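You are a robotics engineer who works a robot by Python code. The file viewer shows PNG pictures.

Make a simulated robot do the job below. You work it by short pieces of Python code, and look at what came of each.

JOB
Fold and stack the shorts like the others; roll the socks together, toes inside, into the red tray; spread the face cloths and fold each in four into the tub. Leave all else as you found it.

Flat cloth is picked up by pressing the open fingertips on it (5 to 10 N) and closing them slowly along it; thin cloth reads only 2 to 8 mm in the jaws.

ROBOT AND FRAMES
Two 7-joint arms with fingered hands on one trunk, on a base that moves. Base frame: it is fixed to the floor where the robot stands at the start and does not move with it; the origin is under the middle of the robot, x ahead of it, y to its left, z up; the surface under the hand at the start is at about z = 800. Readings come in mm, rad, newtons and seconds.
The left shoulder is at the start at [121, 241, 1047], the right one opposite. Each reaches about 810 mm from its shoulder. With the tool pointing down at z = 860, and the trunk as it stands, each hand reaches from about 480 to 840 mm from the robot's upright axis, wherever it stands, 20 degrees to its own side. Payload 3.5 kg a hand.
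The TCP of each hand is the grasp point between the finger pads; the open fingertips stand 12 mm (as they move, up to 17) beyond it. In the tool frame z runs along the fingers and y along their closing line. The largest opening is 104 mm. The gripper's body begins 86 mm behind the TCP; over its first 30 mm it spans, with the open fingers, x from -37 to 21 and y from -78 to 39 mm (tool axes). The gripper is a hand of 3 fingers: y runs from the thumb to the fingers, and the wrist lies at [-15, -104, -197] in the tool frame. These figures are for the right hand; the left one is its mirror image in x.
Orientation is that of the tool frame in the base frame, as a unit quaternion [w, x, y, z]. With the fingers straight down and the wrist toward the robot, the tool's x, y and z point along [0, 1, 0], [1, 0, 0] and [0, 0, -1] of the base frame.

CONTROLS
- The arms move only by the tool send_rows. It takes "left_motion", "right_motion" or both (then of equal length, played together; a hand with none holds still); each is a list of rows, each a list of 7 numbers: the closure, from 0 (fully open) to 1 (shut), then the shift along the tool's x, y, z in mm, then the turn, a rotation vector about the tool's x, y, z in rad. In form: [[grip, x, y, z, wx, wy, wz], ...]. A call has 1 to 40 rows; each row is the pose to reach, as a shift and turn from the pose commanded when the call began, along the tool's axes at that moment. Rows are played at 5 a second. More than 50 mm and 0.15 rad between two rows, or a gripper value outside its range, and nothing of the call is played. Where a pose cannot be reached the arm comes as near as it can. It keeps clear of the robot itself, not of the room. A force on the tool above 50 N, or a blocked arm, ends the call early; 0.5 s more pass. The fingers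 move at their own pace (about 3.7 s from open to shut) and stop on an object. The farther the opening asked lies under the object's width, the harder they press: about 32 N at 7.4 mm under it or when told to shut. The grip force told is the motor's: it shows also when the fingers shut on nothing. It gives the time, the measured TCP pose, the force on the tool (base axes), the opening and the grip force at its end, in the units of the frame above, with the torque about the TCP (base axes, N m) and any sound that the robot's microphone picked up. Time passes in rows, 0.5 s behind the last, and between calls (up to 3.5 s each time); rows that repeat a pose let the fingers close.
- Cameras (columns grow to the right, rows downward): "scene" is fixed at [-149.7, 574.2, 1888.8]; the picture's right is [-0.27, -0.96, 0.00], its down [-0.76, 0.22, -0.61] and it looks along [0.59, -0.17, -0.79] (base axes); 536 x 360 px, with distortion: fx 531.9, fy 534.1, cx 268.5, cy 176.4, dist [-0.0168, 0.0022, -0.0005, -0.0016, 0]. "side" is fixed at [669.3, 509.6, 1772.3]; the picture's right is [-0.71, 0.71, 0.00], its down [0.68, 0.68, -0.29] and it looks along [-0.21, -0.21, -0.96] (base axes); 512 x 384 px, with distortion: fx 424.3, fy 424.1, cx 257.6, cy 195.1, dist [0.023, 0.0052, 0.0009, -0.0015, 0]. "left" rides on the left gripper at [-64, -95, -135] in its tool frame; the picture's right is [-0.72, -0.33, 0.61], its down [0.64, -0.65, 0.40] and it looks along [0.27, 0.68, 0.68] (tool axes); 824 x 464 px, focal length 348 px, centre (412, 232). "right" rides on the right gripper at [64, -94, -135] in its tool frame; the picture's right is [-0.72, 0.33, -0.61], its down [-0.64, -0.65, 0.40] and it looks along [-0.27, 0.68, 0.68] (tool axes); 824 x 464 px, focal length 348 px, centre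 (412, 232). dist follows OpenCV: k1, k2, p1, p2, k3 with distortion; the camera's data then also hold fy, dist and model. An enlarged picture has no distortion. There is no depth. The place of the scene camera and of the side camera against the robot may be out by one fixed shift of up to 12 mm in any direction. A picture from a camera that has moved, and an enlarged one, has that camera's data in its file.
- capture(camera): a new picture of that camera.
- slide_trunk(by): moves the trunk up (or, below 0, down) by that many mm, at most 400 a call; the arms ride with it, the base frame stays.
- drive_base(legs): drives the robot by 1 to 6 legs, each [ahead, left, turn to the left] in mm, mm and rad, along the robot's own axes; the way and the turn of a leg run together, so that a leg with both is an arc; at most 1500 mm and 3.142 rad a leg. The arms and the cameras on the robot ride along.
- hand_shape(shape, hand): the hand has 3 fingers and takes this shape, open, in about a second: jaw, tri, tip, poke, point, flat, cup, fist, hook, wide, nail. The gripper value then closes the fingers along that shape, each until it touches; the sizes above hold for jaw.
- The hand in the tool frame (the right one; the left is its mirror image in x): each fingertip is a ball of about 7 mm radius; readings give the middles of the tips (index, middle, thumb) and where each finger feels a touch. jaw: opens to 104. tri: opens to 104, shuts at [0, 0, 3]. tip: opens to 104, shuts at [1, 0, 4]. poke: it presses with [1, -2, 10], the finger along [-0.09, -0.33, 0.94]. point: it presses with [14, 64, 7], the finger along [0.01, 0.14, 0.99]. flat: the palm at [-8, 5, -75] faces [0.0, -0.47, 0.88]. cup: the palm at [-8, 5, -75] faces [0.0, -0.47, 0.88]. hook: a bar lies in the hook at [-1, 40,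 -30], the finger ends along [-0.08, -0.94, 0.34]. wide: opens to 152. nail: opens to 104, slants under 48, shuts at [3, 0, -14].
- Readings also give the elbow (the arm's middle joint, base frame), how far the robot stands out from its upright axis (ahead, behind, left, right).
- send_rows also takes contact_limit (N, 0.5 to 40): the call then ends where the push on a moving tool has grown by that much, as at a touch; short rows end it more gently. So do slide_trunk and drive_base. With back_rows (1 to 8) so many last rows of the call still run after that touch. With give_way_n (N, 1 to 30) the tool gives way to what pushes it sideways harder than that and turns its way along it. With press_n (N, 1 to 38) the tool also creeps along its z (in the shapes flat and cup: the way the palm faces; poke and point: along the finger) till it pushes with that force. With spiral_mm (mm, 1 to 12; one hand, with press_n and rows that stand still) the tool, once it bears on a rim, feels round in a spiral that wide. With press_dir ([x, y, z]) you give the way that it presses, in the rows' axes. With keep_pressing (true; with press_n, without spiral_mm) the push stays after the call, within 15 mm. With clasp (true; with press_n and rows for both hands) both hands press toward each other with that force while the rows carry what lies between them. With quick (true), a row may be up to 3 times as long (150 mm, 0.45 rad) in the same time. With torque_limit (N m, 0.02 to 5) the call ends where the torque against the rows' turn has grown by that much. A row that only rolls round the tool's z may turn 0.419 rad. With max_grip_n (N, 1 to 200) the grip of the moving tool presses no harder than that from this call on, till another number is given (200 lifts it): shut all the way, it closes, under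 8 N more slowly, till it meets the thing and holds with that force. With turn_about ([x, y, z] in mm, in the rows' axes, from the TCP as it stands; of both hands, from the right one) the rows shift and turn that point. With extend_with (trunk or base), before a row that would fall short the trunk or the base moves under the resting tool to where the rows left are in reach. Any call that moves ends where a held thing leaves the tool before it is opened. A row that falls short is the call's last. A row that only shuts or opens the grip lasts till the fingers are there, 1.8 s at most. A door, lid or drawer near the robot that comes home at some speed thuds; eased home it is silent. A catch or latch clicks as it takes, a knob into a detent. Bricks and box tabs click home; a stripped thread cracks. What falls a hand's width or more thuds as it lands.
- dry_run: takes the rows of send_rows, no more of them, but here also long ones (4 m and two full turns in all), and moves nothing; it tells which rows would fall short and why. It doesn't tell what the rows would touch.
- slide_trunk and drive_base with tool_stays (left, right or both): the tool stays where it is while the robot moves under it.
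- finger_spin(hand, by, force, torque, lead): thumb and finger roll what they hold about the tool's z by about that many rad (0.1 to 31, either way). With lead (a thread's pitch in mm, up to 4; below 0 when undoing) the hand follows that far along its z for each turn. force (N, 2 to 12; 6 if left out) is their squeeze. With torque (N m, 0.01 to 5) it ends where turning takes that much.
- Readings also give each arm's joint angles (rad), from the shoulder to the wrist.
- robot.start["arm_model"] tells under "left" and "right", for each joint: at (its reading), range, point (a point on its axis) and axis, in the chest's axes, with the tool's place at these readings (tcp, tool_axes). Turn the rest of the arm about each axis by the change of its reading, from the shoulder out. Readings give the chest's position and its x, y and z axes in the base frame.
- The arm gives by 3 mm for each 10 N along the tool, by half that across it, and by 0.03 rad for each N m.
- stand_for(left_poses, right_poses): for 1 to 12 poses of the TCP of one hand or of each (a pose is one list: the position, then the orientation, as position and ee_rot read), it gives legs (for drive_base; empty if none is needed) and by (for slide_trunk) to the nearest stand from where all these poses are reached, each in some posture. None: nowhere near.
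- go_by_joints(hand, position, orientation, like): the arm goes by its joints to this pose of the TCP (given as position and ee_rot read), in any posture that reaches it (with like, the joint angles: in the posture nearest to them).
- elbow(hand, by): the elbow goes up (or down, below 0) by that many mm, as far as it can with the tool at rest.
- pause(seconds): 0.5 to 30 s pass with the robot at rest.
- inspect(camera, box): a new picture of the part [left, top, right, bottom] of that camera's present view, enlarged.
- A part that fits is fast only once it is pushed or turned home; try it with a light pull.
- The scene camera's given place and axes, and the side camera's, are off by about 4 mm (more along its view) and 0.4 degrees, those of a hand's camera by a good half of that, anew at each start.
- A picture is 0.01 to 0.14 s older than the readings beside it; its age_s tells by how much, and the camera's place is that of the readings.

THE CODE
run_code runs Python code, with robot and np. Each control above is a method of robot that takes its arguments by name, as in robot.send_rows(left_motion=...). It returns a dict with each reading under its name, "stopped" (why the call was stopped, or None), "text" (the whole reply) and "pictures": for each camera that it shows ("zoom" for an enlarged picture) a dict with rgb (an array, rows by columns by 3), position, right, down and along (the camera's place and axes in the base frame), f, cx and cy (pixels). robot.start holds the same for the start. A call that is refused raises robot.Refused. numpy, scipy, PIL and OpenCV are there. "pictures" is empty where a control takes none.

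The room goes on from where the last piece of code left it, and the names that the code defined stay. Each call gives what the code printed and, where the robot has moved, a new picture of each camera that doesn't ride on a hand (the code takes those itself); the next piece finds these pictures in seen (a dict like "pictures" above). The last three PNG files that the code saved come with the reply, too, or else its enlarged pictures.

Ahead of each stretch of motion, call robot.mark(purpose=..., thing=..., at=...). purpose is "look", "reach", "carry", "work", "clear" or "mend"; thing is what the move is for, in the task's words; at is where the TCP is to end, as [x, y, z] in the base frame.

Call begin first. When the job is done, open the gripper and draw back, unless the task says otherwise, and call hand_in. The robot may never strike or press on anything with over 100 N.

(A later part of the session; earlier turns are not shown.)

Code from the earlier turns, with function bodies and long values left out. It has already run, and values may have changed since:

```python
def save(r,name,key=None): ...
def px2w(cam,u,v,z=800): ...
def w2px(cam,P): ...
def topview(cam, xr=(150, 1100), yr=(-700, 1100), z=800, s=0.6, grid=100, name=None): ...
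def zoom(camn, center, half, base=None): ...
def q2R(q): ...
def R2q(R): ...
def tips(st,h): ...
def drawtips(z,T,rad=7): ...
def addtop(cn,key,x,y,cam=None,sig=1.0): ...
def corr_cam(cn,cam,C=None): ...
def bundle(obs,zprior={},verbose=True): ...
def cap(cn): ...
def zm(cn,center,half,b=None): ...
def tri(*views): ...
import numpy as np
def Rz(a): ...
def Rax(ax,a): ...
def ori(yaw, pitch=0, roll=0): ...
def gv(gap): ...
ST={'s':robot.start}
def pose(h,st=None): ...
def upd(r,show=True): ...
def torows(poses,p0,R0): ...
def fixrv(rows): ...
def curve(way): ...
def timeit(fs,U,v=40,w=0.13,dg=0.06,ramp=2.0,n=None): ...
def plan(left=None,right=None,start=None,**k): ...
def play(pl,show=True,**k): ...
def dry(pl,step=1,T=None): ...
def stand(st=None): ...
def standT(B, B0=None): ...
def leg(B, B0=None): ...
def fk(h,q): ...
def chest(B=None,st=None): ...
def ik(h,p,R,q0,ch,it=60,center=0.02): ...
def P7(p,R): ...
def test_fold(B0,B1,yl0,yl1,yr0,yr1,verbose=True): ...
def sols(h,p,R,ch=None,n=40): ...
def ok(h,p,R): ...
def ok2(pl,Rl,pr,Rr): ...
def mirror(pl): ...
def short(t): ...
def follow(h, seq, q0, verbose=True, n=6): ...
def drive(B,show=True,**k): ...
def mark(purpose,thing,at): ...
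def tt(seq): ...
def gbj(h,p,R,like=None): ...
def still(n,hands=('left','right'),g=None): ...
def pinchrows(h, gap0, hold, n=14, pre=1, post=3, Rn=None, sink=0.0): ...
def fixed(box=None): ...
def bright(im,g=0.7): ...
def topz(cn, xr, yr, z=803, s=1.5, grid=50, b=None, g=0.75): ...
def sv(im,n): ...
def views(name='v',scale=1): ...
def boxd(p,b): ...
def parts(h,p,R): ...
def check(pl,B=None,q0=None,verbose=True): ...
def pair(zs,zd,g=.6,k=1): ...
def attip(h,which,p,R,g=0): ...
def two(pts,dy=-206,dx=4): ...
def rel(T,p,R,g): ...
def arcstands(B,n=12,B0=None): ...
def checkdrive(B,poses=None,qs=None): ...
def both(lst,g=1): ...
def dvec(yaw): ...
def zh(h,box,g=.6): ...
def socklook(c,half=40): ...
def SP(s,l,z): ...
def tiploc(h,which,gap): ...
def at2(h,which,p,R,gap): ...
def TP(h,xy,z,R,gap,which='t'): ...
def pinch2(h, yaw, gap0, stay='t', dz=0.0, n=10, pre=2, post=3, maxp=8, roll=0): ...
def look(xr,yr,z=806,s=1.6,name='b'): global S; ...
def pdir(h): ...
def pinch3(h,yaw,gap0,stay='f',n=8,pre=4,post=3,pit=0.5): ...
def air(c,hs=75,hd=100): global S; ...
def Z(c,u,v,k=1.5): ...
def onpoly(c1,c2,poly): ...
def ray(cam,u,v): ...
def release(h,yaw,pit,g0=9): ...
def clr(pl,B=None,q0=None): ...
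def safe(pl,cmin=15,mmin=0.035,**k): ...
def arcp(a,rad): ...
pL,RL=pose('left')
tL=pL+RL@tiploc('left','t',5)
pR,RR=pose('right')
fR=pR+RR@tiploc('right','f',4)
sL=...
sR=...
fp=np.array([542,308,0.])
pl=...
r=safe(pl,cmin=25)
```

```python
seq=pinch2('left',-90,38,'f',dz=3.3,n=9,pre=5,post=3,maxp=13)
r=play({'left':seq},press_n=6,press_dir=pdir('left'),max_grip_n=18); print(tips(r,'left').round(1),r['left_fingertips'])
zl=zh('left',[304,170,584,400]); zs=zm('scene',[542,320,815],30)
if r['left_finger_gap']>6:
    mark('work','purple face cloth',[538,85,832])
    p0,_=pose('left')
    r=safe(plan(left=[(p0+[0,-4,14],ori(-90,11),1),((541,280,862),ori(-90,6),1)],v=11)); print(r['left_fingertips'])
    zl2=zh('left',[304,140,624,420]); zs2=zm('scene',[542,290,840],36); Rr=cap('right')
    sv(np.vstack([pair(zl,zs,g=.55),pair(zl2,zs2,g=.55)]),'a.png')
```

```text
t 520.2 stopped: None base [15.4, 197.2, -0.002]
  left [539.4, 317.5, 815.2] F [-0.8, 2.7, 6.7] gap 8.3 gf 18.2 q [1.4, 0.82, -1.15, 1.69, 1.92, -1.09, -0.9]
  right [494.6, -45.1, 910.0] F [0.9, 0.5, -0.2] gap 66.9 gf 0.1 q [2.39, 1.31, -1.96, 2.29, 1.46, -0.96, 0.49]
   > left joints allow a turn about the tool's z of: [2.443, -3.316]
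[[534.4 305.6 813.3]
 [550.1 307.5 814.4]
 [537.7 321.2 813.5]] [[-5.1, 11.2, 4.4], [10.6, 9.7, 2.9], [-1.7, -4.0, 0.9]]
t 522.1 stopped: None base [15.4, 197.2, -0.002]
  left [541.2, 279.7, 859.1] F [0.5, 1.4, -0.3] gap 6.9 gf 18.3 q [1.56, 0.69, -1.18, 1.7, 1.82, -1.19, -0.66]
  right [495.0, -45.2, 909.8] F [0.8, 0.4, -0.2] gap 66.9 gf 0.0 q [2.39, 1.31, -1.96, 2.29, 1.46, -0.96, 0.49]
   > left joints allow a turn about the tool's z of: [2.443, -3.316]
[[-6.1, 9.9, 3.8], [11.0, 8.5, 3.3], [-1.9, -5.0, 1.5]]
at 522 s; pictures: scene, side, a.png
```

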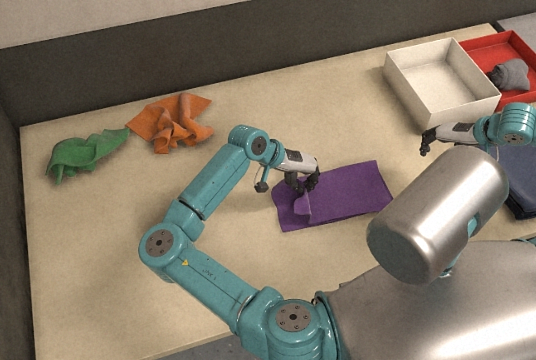

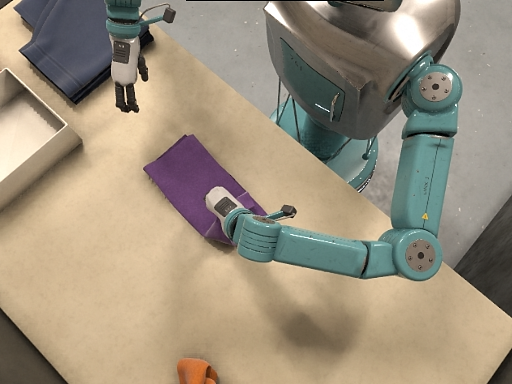

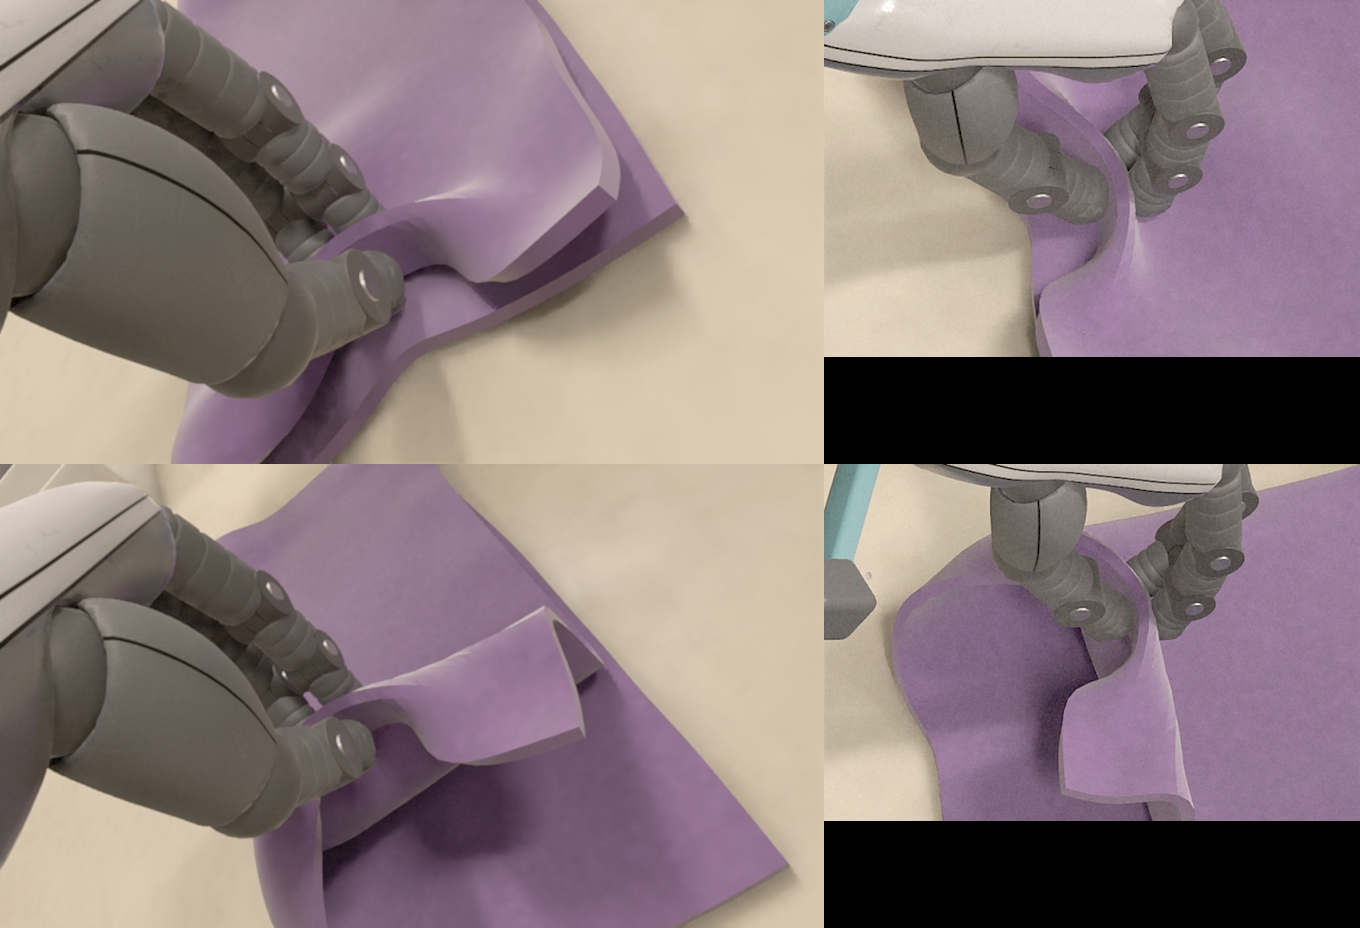

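```python
import inspect as _i
look((420,680),(0,400),z=806,s=2.0,name='c')
L,Rr,zs,zd=air([541,300,830],hs=70,hd=90)
s=ST['s']; print(s['left_position'],s['left_finger_gap'],s['right_position'],s['right_finger_gap'])
print(list(s.keys()))
```

```text
[541.2, 279.7, 859.1] 6.9 [495.0, -45.2, 909.8] 66.9
['stopped', 'text', 'time', 'left_position', 'left_ee_rot', 'left_ft_force', 'left_moment', 'left_finger_gap', 'left_grip_force', 'left_shape', 'left_fingertips', 'left_joint angles', 'left_elbow', 'right_position', 'right_ee_rot', 'right_ft_force', 'right_moment', 'right_finger_gap', 'right_grip_force', 'right_shape', 'right_fingertips', 'right_joint angles', 'right_elbow', "left joints allow a turn about the tool's z of", 'trunk travel left (down, up)', 'robot x, y, heading', 'stands out', 'chest position', 'chest axes', 'pictures']
at 522 s; pictures: c.png, a.png, b.png
```

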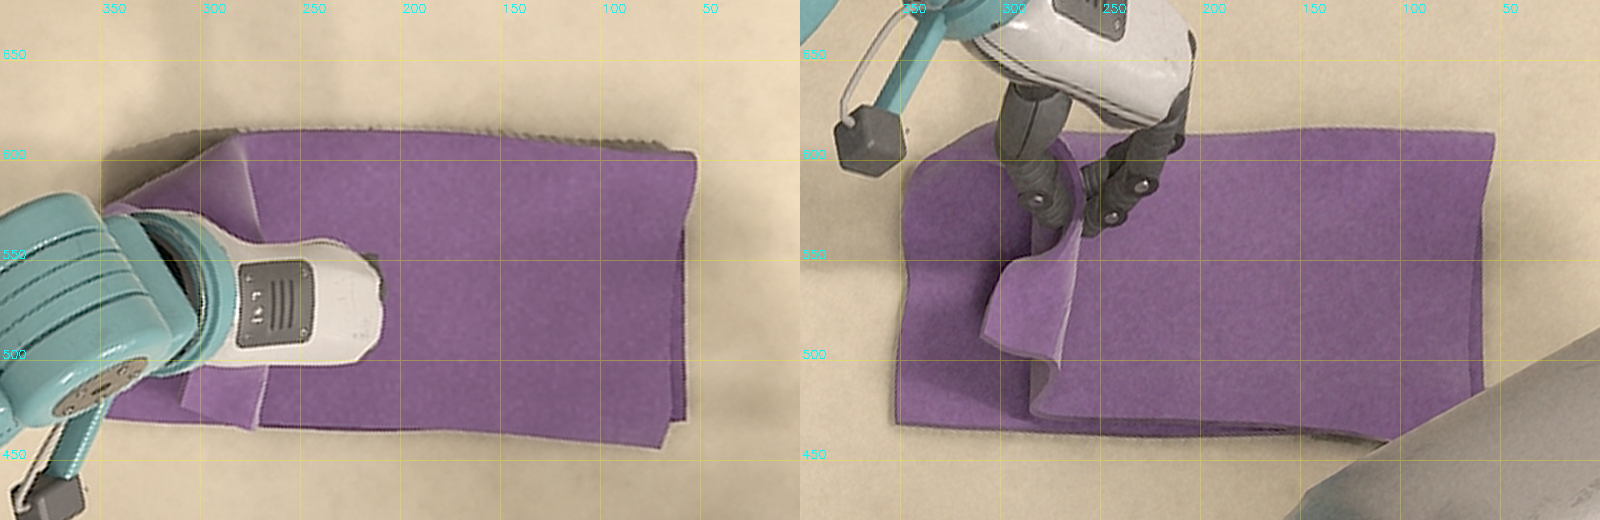

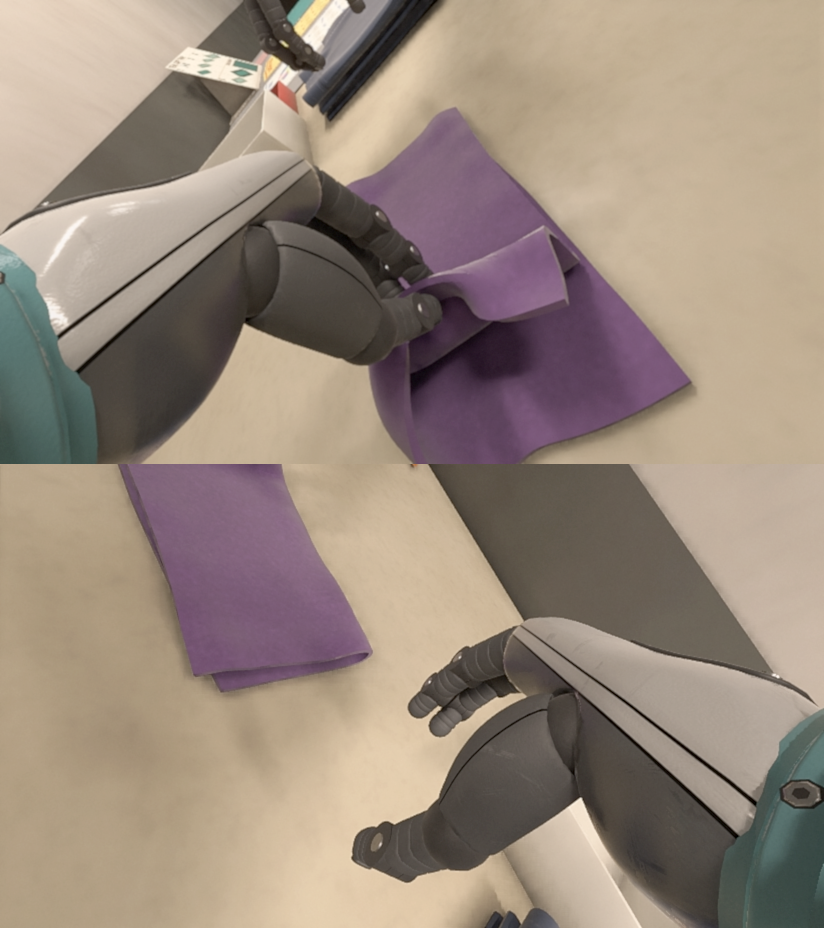

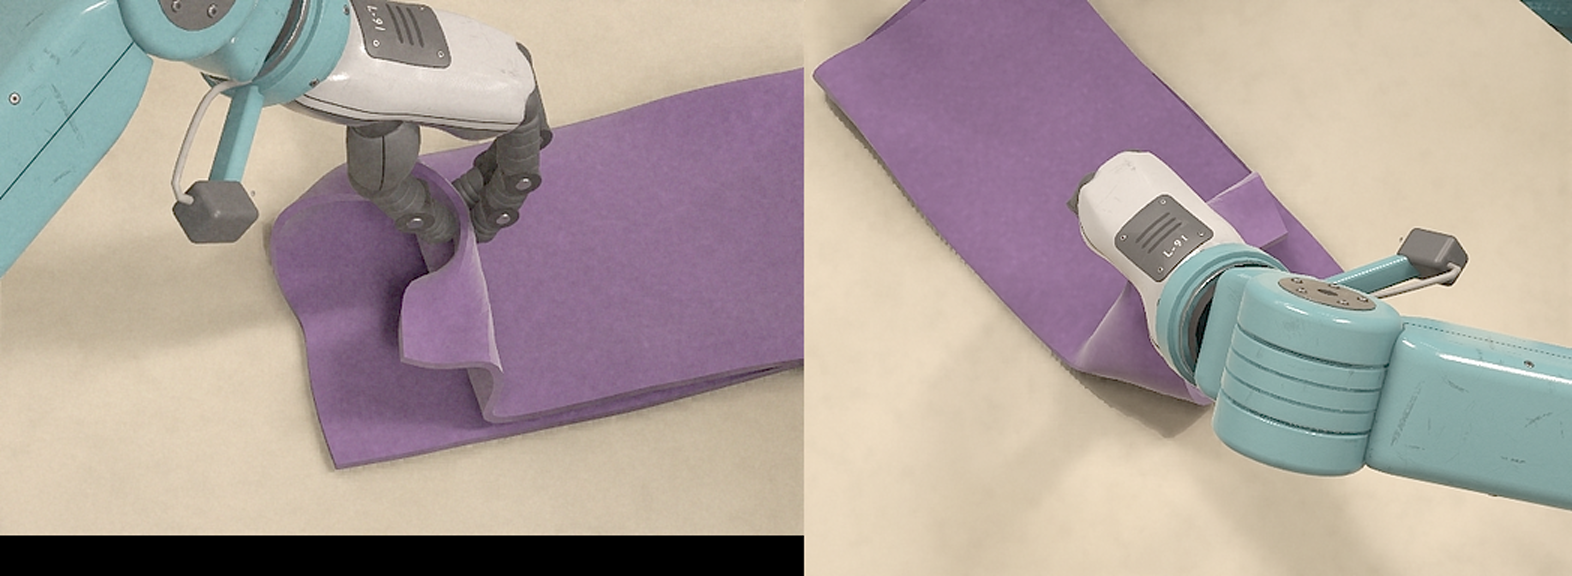

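```python
p,R=pose('left'); print(p,tips(ST['s'],'left').round(0))
R1=ori(-90,26); 
way=[(np.array([541,300,846.]),ori(-90,16),1.0),(np.array([540,321,819.]),R1,1.0)]
pl=plan(left=way)
print({k:len(v) for k,v in pl.items()})
check(pl)
t=np.array([540,321,819.])+R1@tiploc('left','t',7); print('thumb',t)
import dis
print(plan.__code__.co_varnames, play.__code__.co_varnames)
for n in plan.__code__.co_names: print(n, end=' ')
```

```text
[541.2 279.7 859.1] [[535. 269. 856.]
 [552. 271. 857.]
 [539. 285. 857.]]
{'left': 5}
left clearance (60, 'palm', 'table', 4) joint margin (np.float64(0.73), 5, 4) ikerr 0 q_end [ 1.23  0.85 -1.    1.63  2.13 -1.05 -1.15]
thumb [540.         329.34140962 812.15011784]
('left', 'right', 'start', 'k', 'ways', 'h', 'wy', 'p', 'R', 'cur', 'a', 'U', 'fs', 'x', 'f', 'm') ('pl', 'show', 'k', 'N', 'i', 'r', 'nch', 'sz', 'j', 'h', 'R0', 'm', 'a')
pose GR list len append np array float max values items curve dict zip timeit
at 522 s; pictures: none, as the robot has not moved
```

```python
t=np.array([540,330,813.5]); d=dvec(-90)
way=[(np.array([541,300,846.]),ori(-90,16),1.0),at2('left','t',t,ori(-90,26),7)[:2]+(1.0,)]
pl=plan(left=way)
rel_=[at2('left','t',t-d*b+[0,0,z],ori(-90,pt),g) for g,b,z,pt in[(16,0,0,26),(24,0,0,26),(32,4,0,24),(38,14,0,20),(42,27,0,15),(46,40,2,11),(48,46,14,7),(48,44,32,3)]]
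pl['left']=pl['left']+rel_
mark('mend','purple face cloth: lay the upper layer back',pl['left'][-1][0])
r=safe(pl)
look((420,680),(0,400),z=806,s=2.0,name='c'); L,Rr=views('a')
```

```text
t 525.2 stopped: None base [15.4, 197.2, -0.002]
  left [540.0, 343.6, 849.4] F [0.7, 0.9, -0.8] gap 46.0 gf 0.1 q [1.52, 0.83, -1.14, 1.72, 1.84, -1.25, -0.77]
  right [495.0, -45.1, 909.7] F [0.7, 0.2, -0.1] gap 66.9 gf 0.1 q [2.39, 1.31, -1.96, 2.29, 1.46, -0.96, 0.49]
   > left joints allow a turn about the tool's z of: [2.443, -3.316]
at 525 s; pictures: scene, side, c.png, a.png
```

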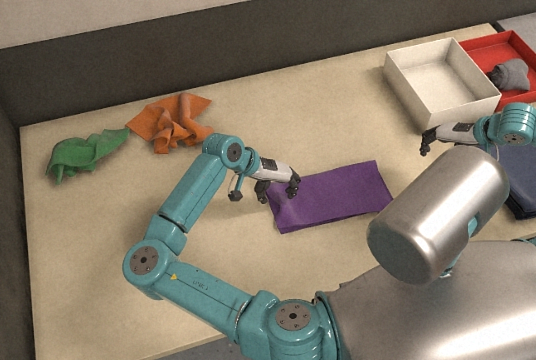

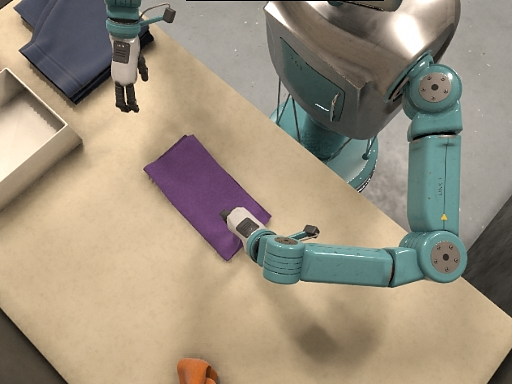

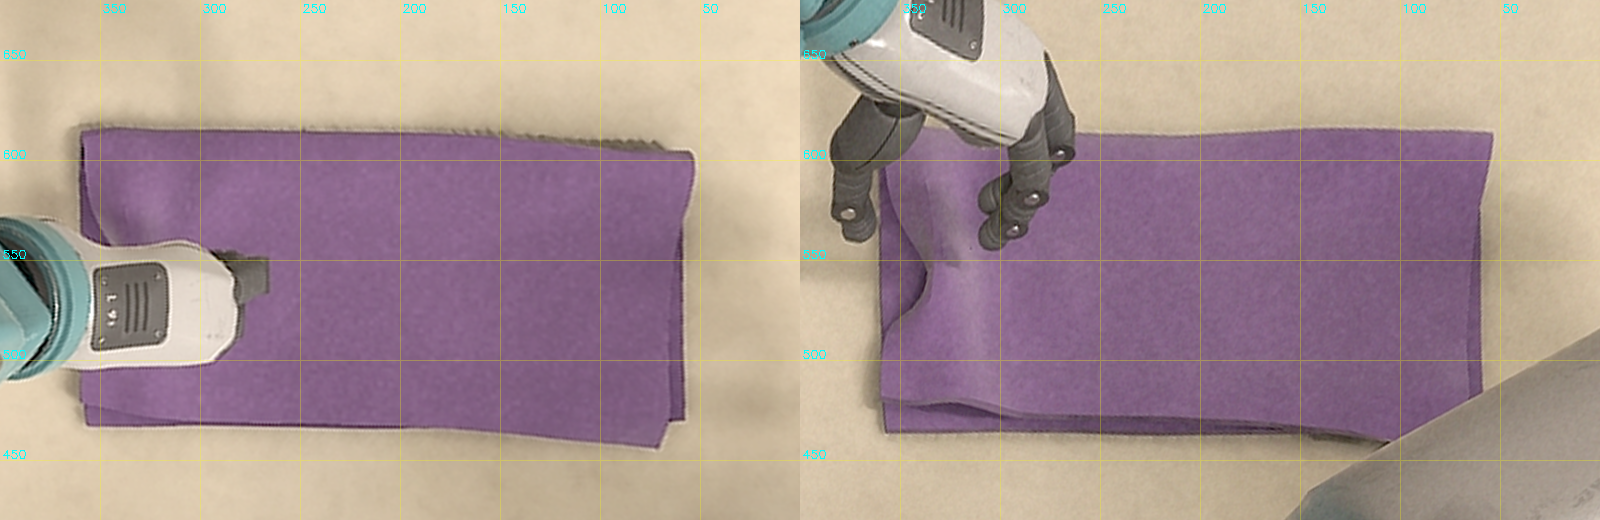

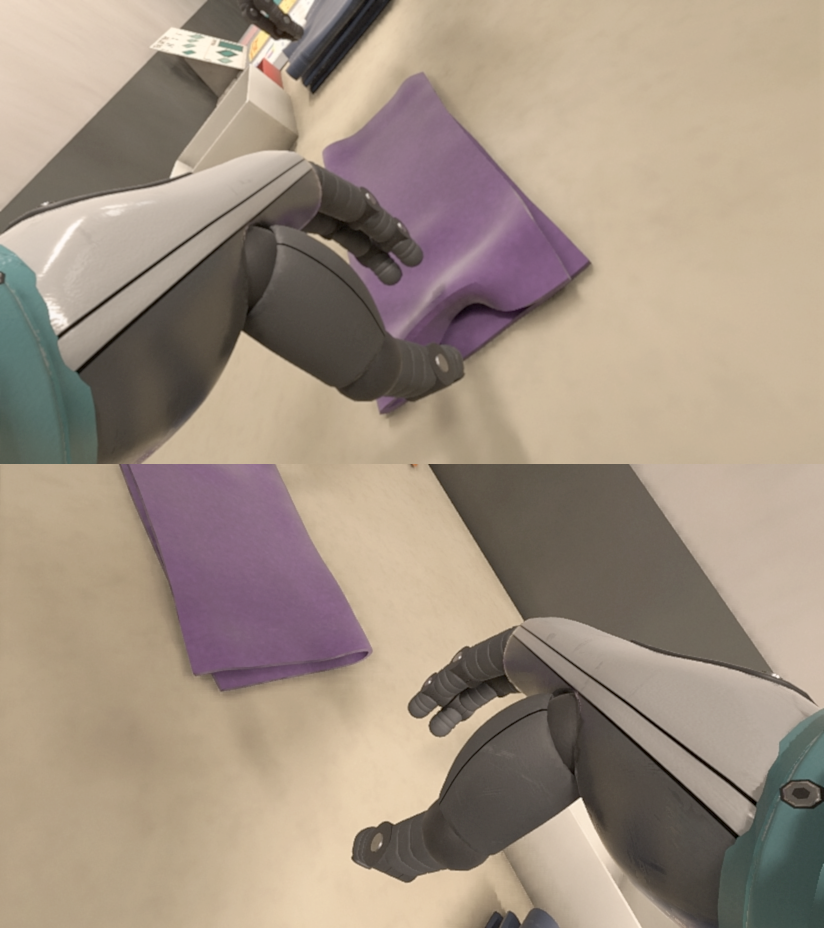

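```python
g0=52
w1=[TP('left',(537,346),826,ori(-90,-4),48,'f'),TP('left',(536,347),813.0,ori(-90,-5),48,'f')]
pl=plan(left=w1); pl['left']+= [pl['left'][-1]]
mark('work','purple face cloth: pat the edge flat',pl['left'][-1][0])
r=safe(pl)
w2=[TP('left',(536,335),845,ori(-90,-4),50,'f'),TP('left',(536,200),862,ori(-90,-3),g0,'f'),TP('left',(536,75),845,ori(-90,-2),g0,'f'),TP('left',(536,64),826,ori(-90,-2),g0,'f')]
pl=plan(left=w2); check(pl)
# distance to the right hand
print('right tips',tips(ST['s'],'right').round(0),'left end',pl['left'][-1][0])
```

```text
t 526.1 stopped: None base [15.4, 197.2, -0.002]
  left [534.2, 376.9, 821.8] F [1.5, 0.6, 5.9] gap 46.0 gf 0.0 q [1.54, 0.86, -1.22, 1.73, 1.78, -1.3, -0.77]
  right [494.8, -45.4, 910.0] F [0.7, 0.3, -0.3] gap 66.9 gf 0.1 q [2.39, 1.31, -1.96, 2.29, 1.46, -0.96, 0.49]
   > left joints allow a turn about the tool's z of: [2.443, -3.316]
left clearance (88, 'palm', 'table', 9) joint margin (np.float64(0.52), 2, 9) ikerr 0 q_end [ 1.65  0.12 -1.35  1.39  1.55 -1.14 -0.37]
right tips [[526. -18. 908.]
 [535. -33. 906.]
 [460. -67. 905.]] left end [534.          96.86472895 830.44967312]
at 526 s; pictures: scene, side
```

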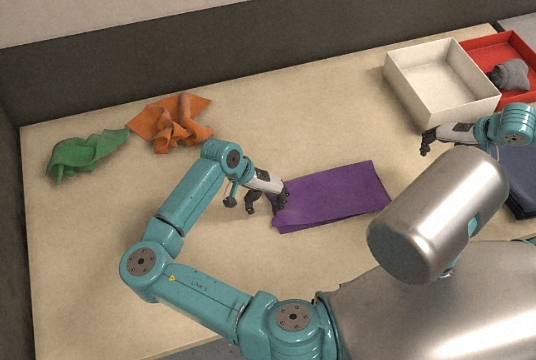

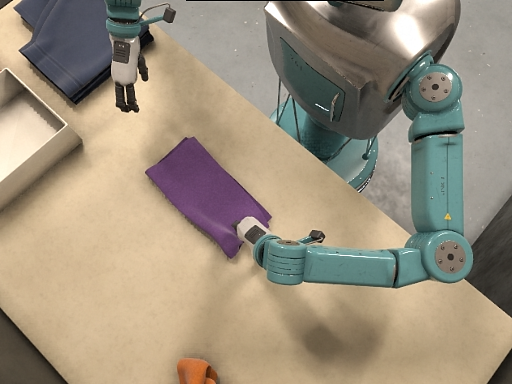

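```python
look((420,680),(0,400),z=806,s=2.0,name='c'); L,Rr=views('a'); print(tips(ST['s'],'left').round(1)); print(ST['s']['text'])
```

```text
[[528.1 345.9 815.3]
 [545.3 346.6 815.6]
 [533.8 409.2 821.3]]
time: 526.1
left_position: [534.2, 376.9, 821.8]
left_ee_rot: [-0.043, 0.999, -0.002, -0.002]
left_ft_force: [1.5, 0.6, 5.9]
left_moment: [-0.27, -0.02, 0.09]
left_finger_gap: 46.0
left_grip_force: 0.0
left_shape: jaw
left_fingertips: [[-6.0, 31.5, 3.8], [11.2, 30.7, 3.5], [-0.5, -32.1, 3.3]]
left_joint angles: [1.541, 0.86, -1.22, 1.731, 1.775, -1.302, -0.771]
left_elbow: [342.0, 648.0, 993.0]
right_position: [494.8, -45.4, 910.0]
right_ee_rot: [0.007, 0.486, 0.874, 0.016]
right_ft_force: [0.7, 0.3, -0.3]
right_moment: [-0.04, 0.08, 0.01]
right_finger_gap: 66.9
right_grip_force: 0.1
right_shape: jaw
right_fingertips: [[6.7, 40.6, 3.4], [-11.0, 40.9, 4.9], [0.2, -41.2, 3.1]]
right_joint angles: [2.391, 1.309, -1.958, 2.292, 1.461, -0.963, 0.494]
right_elbow: [225.0, -328.0, 1094.0]
left joints allow a turn about the tool's z of: [2.443, -3.316]
trunk travel left (down, up): [-151.0, 603.0]
robot x, y, heading: [15.4, 197.2, -0.002]
stands out: [590.0, 240.0, 520.0, 590.0]
chest position: [112.0, 196.9, 1055.9]
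chest axes: [[0.9607, -0.0026, -0.2777], [0.0028, 1.0, 0.0002], [0.2777, -0.001, 0.9607]]
at 526 s; pictures: c.png, a.png
```

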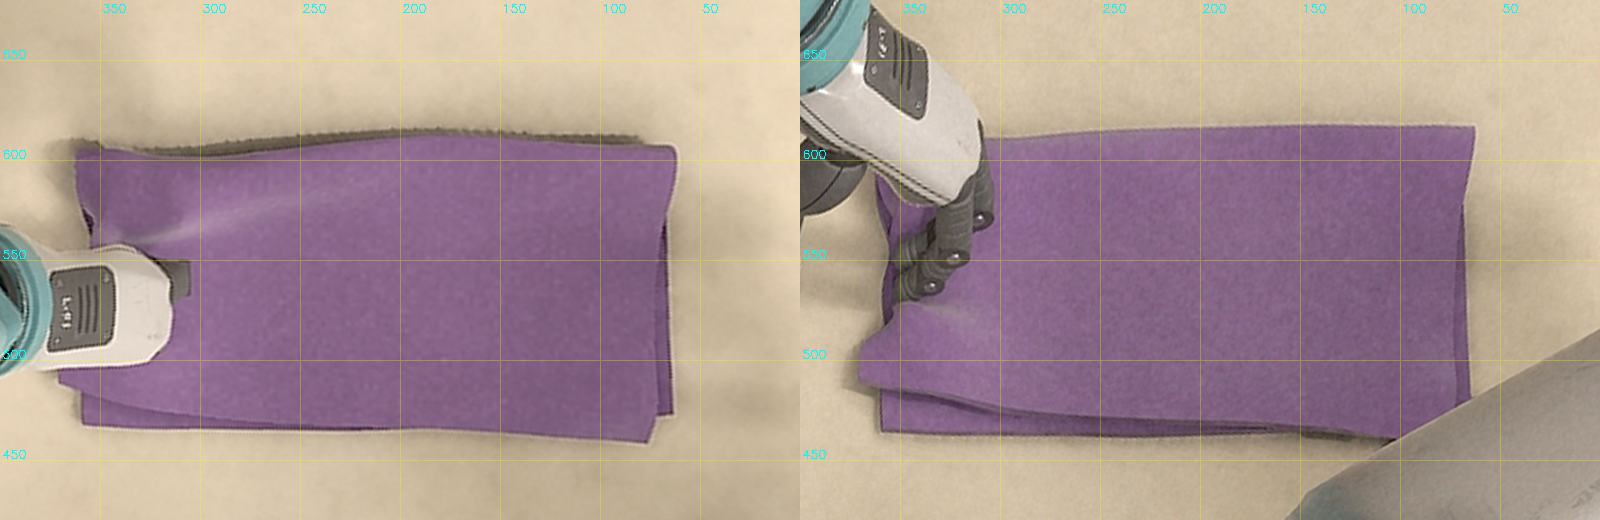

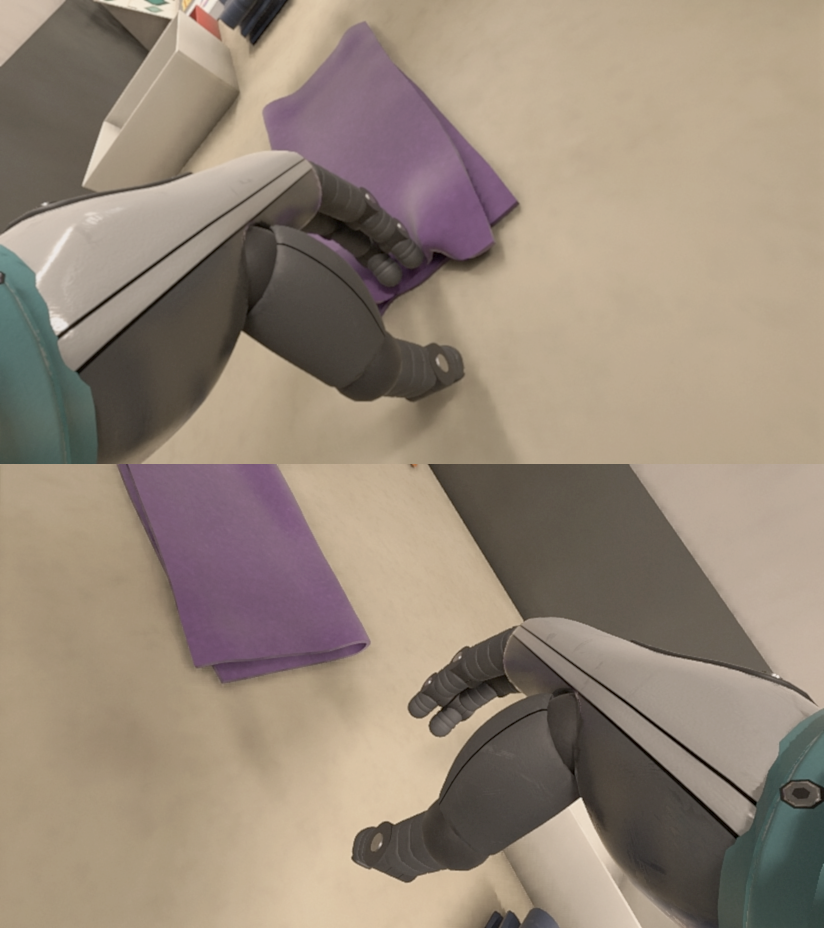

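```python
pl=plan(left=[TP('left',(536,346),835,ori(-90,-4),50,'f'),TP('left',(536,322),860,ori(-90,-4),52,'f')])
mark('clear','purple face cloth',pl['left'][-1][0])
r=safe(pl)
look((420,680),(0,400),z=806,s=2.0,name='c'); L,Rr,zs,zd=air([541,340,815],hs=45,hd=70)
```

```text
t 527.3 stopped: None base [15.4, 197.2, -0.002]
  left [533.6, 355.3, 863.0] F [-0.3, 0.7, 0.5] gap 51.8 gf 0.1 q [1.61, 0.81, -1.18, 1.75, 1.8, -1.35, -0.68]
  right [495.1, -44.9, 909.6] F [0.6, 0.5, -0.1] gap 66.9 gf 0.0 q [2.39, 1.31, -1.96, 2.29, 1.46, -0.96, 0.5]
   > left joints allow a turn about the tool's z of: [2.443, -3.316]
at 527 s; pictures: scene, side, c.png, a.png, b.png
```

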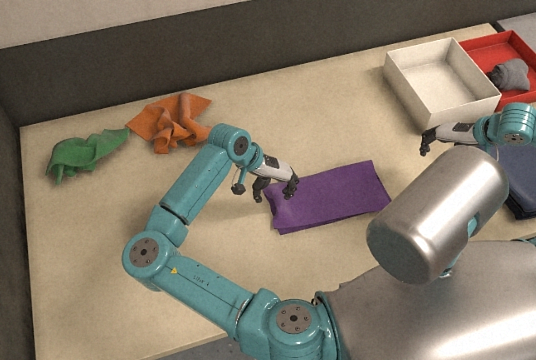

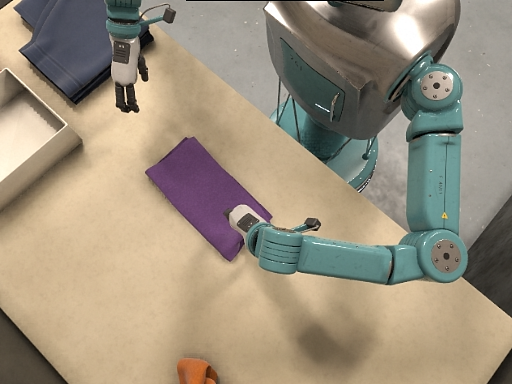

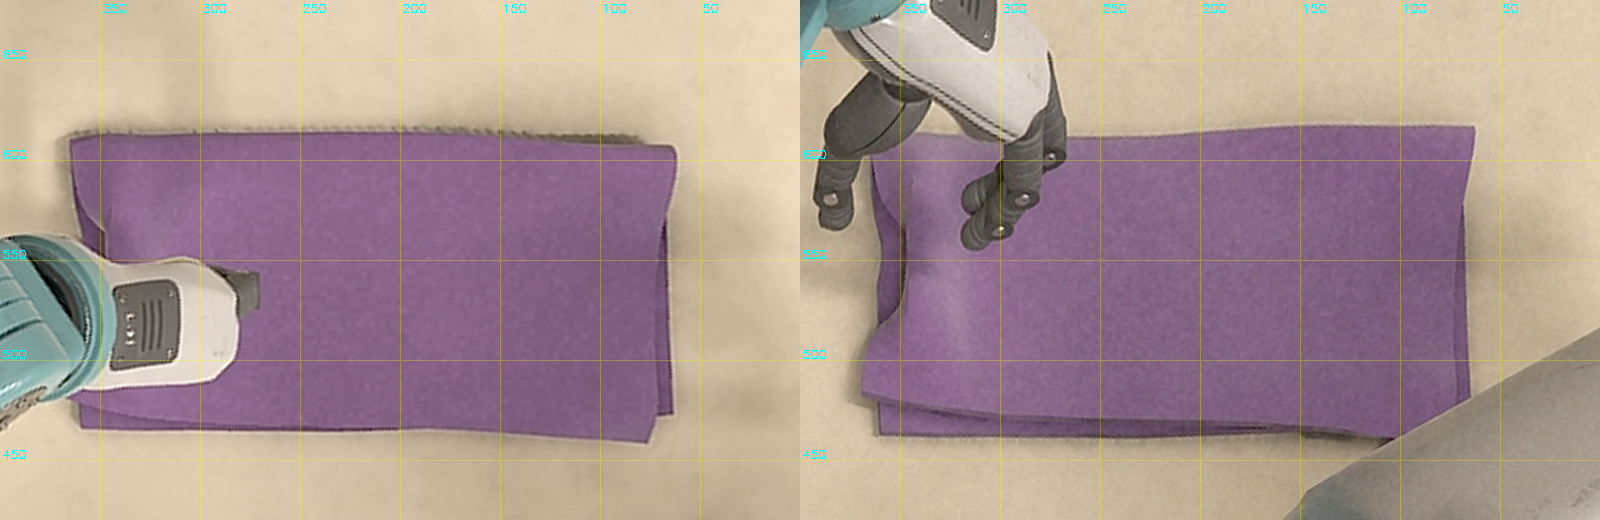

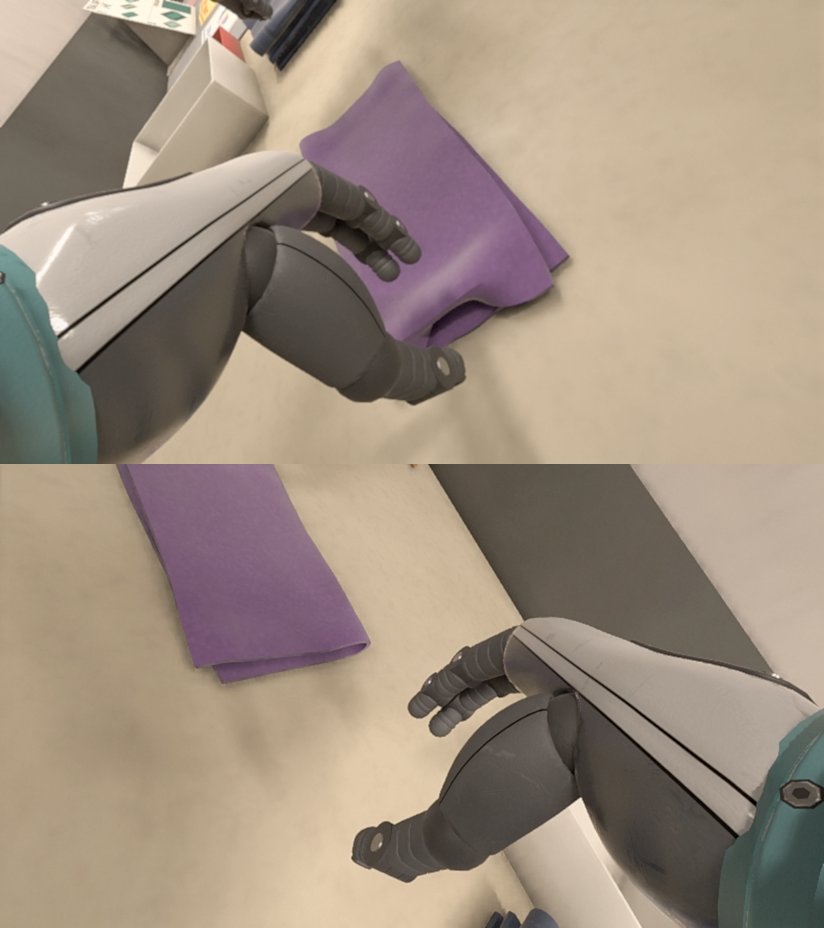

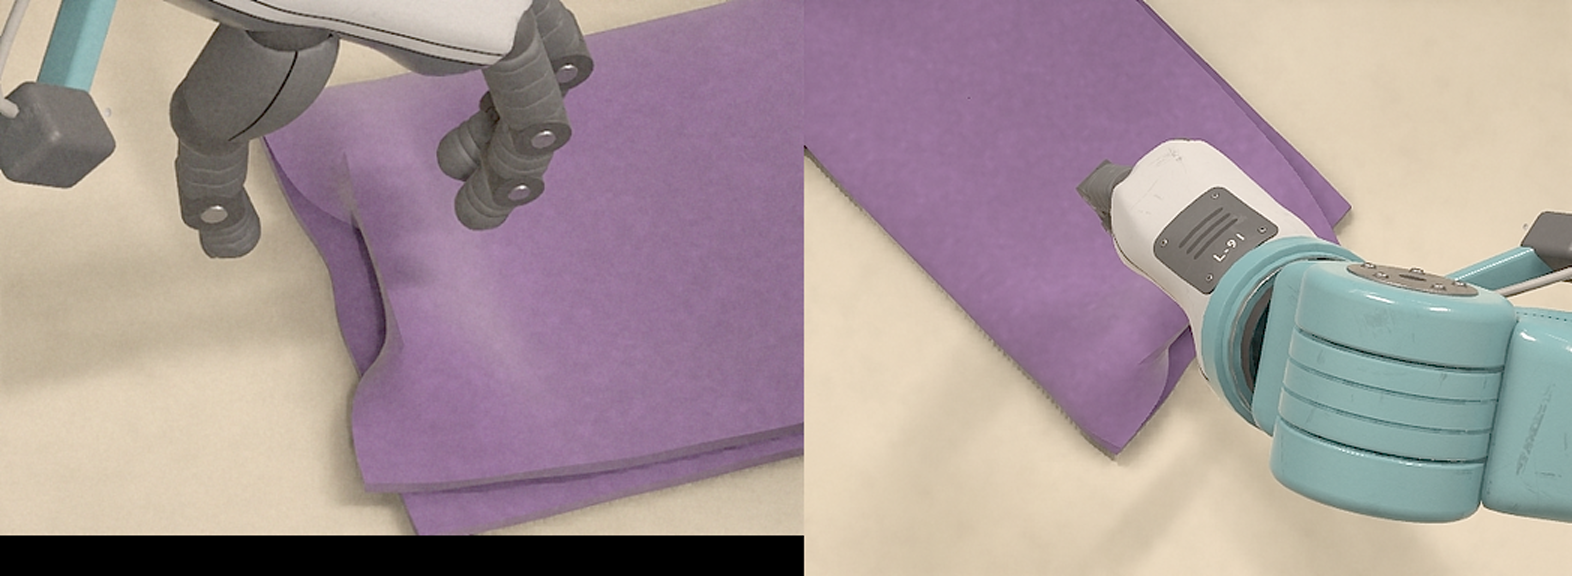

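```python
g0=52
w2=[TP('left',(536,200),866,ori(-90,-3),g0,'f'),TP('left',(536,85),850,ori(-90,-2),g0,'f'),TP('left',(536,67),828,ori(-90,-2),g0,'f')]
pl=plan(left=w2)
mark('reach','purple face cloth: right end of the strip',[534,100,815])
r=safe(pl)
L,Rr=views('a'); T_=tips(ST['s'],'left'); print(T_.round(1))
sv(np.hstack([topz('left',(480,600),(30,160),z=805,s=4,grid=10),topz('right',(480,600),(30,160),z=805,s=4,grid=10)]),'b.png')
```

```text
t 529.5 stopped: None base [15.4, 197.3, -0.002]
  left [534.6, 99.1, 832.7] F [0.2, 0.7, 0.1] gap 51.8 gf 0.0 q [1.66, 0.12, -1.35, 1.38, 1.56, -1.15, -0.38]
  right [495.1, -44.9, 909.7] F [0.8, 0.2, -0.4] gap 66.9 gf 0.0 q [2.39, 1.31, -1.96, 2.29, 1.46, -0.96, 0.5]
   > left joints allow a turn about the tool's z of: [0.873, -2.443]
[[528.1  66.4 827.6]
 [545.2  66.5 827.7]
 [534.5 134.  831.1]]
at 530 s; pictures: scene, side, a.png, b.png
```

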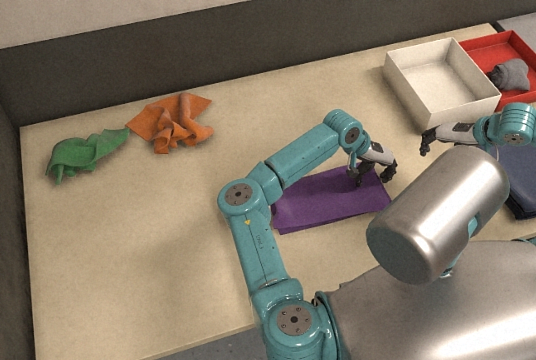

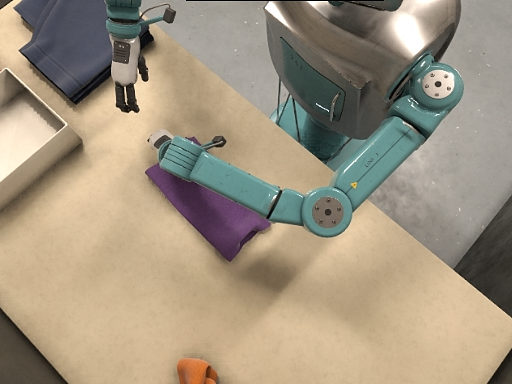

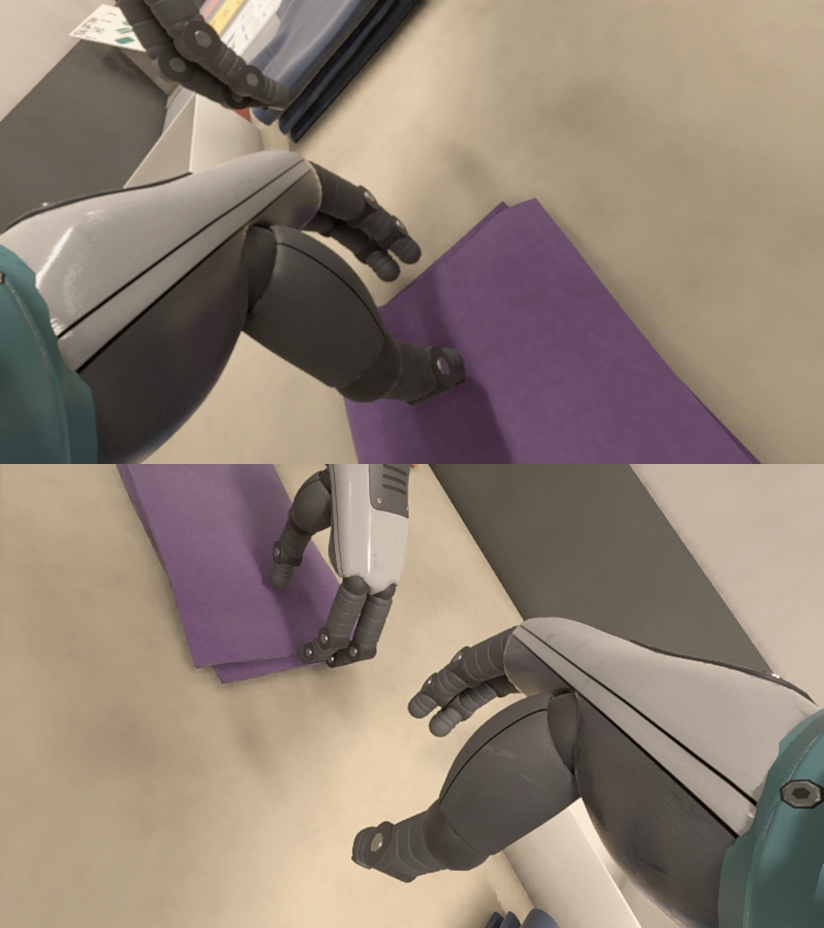

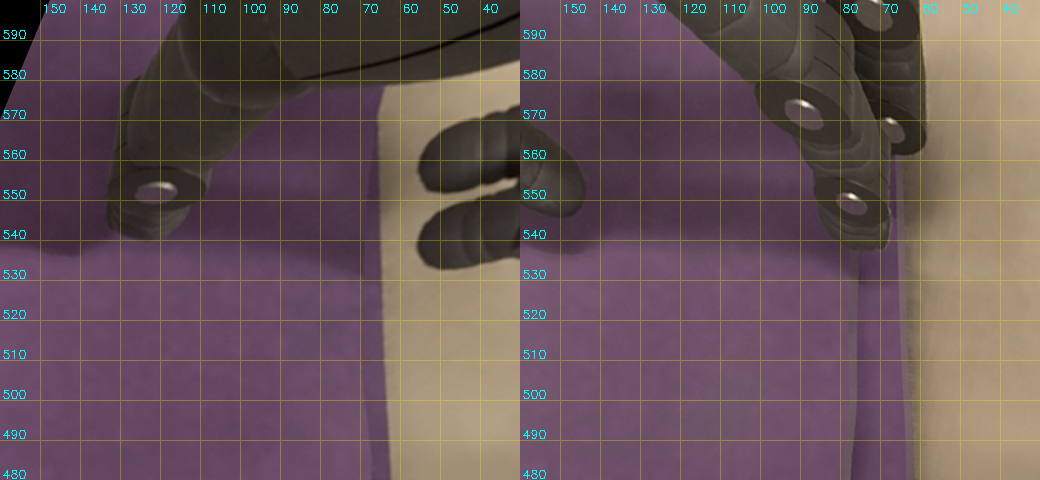

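```python
pl=plan(left=[TP('left',(536,69.5),815,ori(-90,-0.5),52,'f')]); r=safe(pl,show=False)
mark('reach','purple face cloth: pinch both layers',[534,130,815])
pl={'left':pinch2('left',-90,52,'t',dz=-1.0,n=10,pre=4,post=3,maxp=3)}
r=play(pl,press_n=7,press_dir=pdir('left'),max_grip_n=18)
print(tips(ST['s'],'left').round(1))
L,Rr=views('a')
zl=zh('left',[300,180,620,400]); zr=zh('right',[150,0,450,230]); sv(pair(zl,zr,k=1.0),'b.png')
```

```text
t 533.7 stopped: None base [15.4, 197.2, -0.002]
  left [533.7, 124.8, 814.5] F [-1.0, -1.3, 7.6] gap 15.4 gf 18.2 q [1.6, 0.22, -1.34, 1.47, 1.54, -1.12, -0.4]
  right [494.6, -45.0, 909.7] F [0.5, 0.0, -0.2] gap 66.9 gf 0.1 q [2.39, 1.31, -1.96, 2.29, 1.46, -0.96, 0.5]
   > left joints allow a turn about the tool's z of: [1.047, -2.793]
[[527.6 111.7 812. ]
 [542.4 110.9 811. ]
 [534.7 131.7 815.1]]
at 534 s; pictures: scene, side, a.png, b.png
```

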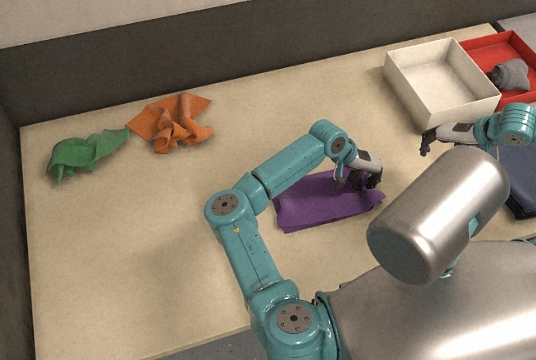

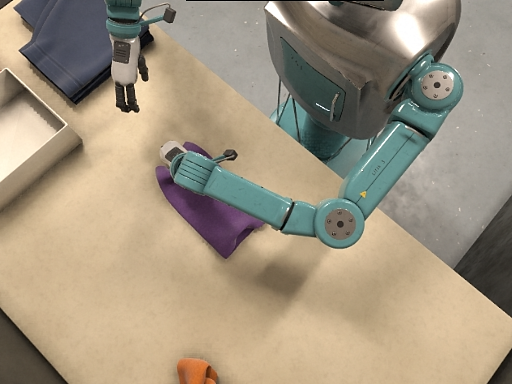

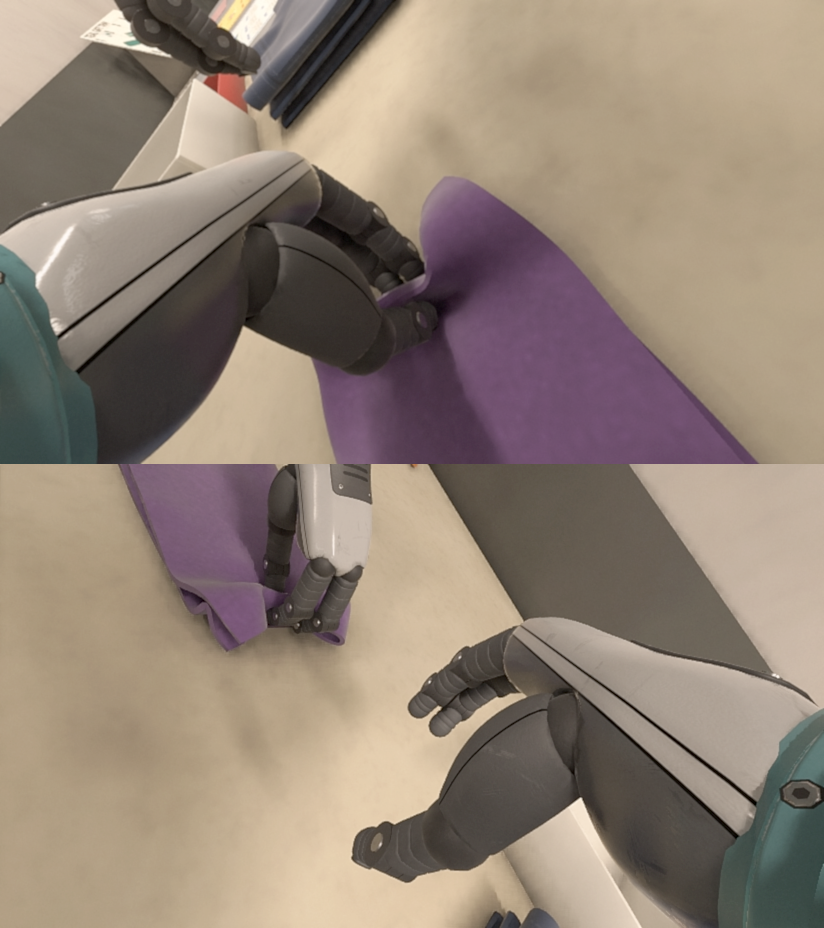

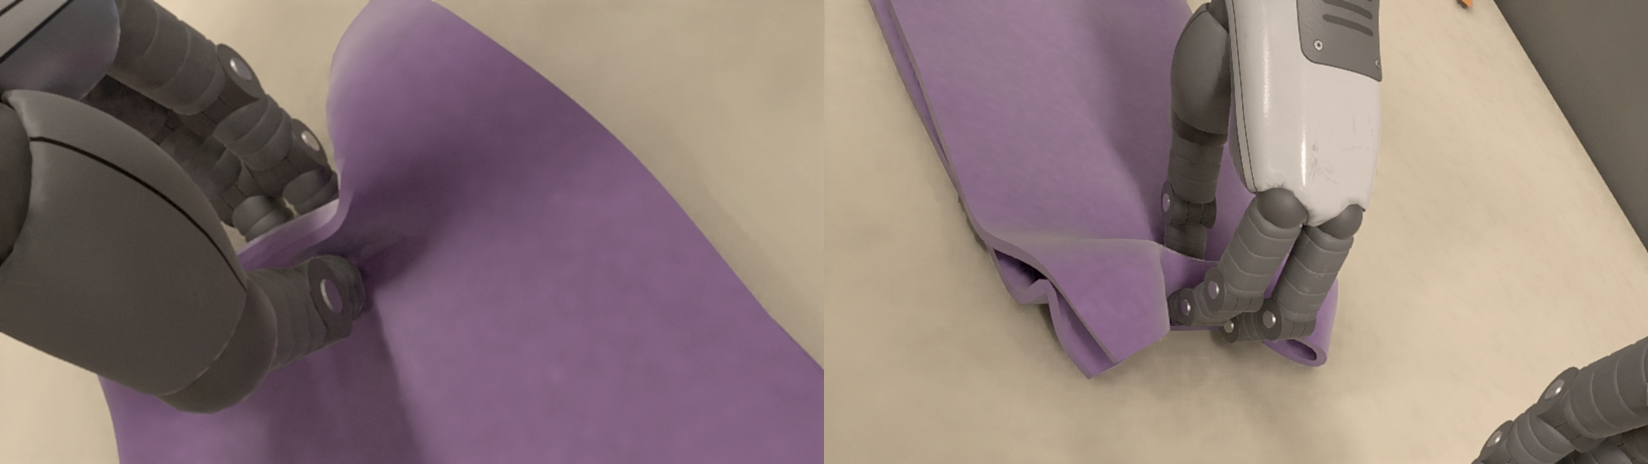

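```python
way=[(np.array(p,float),ori(-90,pt),1.0) for p,pt in[((534,130,836),2),((535,160,864),8),((536,215,878),20),((536.5,264,864),32),((537,290,834),40)]]
pl=plan(left=way,v=16); print(len(pl['left'])); check(pl)
mark('work','purple face cloth: second fold',way[-1][0])
r=safe(pl)
look((420,680),(100,420),z=806,s=2.2,name='c'); L,Rr,zs,zd=air([537,290,820],hs=50,hd=70)
```

```text
16
left clearance (34, 'elbow', 'table', 15) joint margin (np.float64(0.63), 2, 0) ikerr 0 q_end [ 1.04  0.76 -0.8   1.6   2.24 -1.05 -1.27]
t 537.4 stopped: None base [15.4, 197.2, -0.002]
  left [536.8, 291.3, 832.3] F [0.9, 1.2, 0.1] gap 13.1 gf 18.3 q [1.03, 0.75, -0.78, 1.6, 2.22, -1.06, -1.26]
  right [495.1, -45.0, 909.5] F [0.4, 0.1, -0.2] gap 66.9 gf 0.1 q [2.39, 1.31, -1.96, 2.29, 1.46, -0.96, 0.5]
   > left joints allow a turn about the tool's z of: [2.269, -0.698]
at 537 s; pictures: scene, side, c.png, a.png, b.png
```

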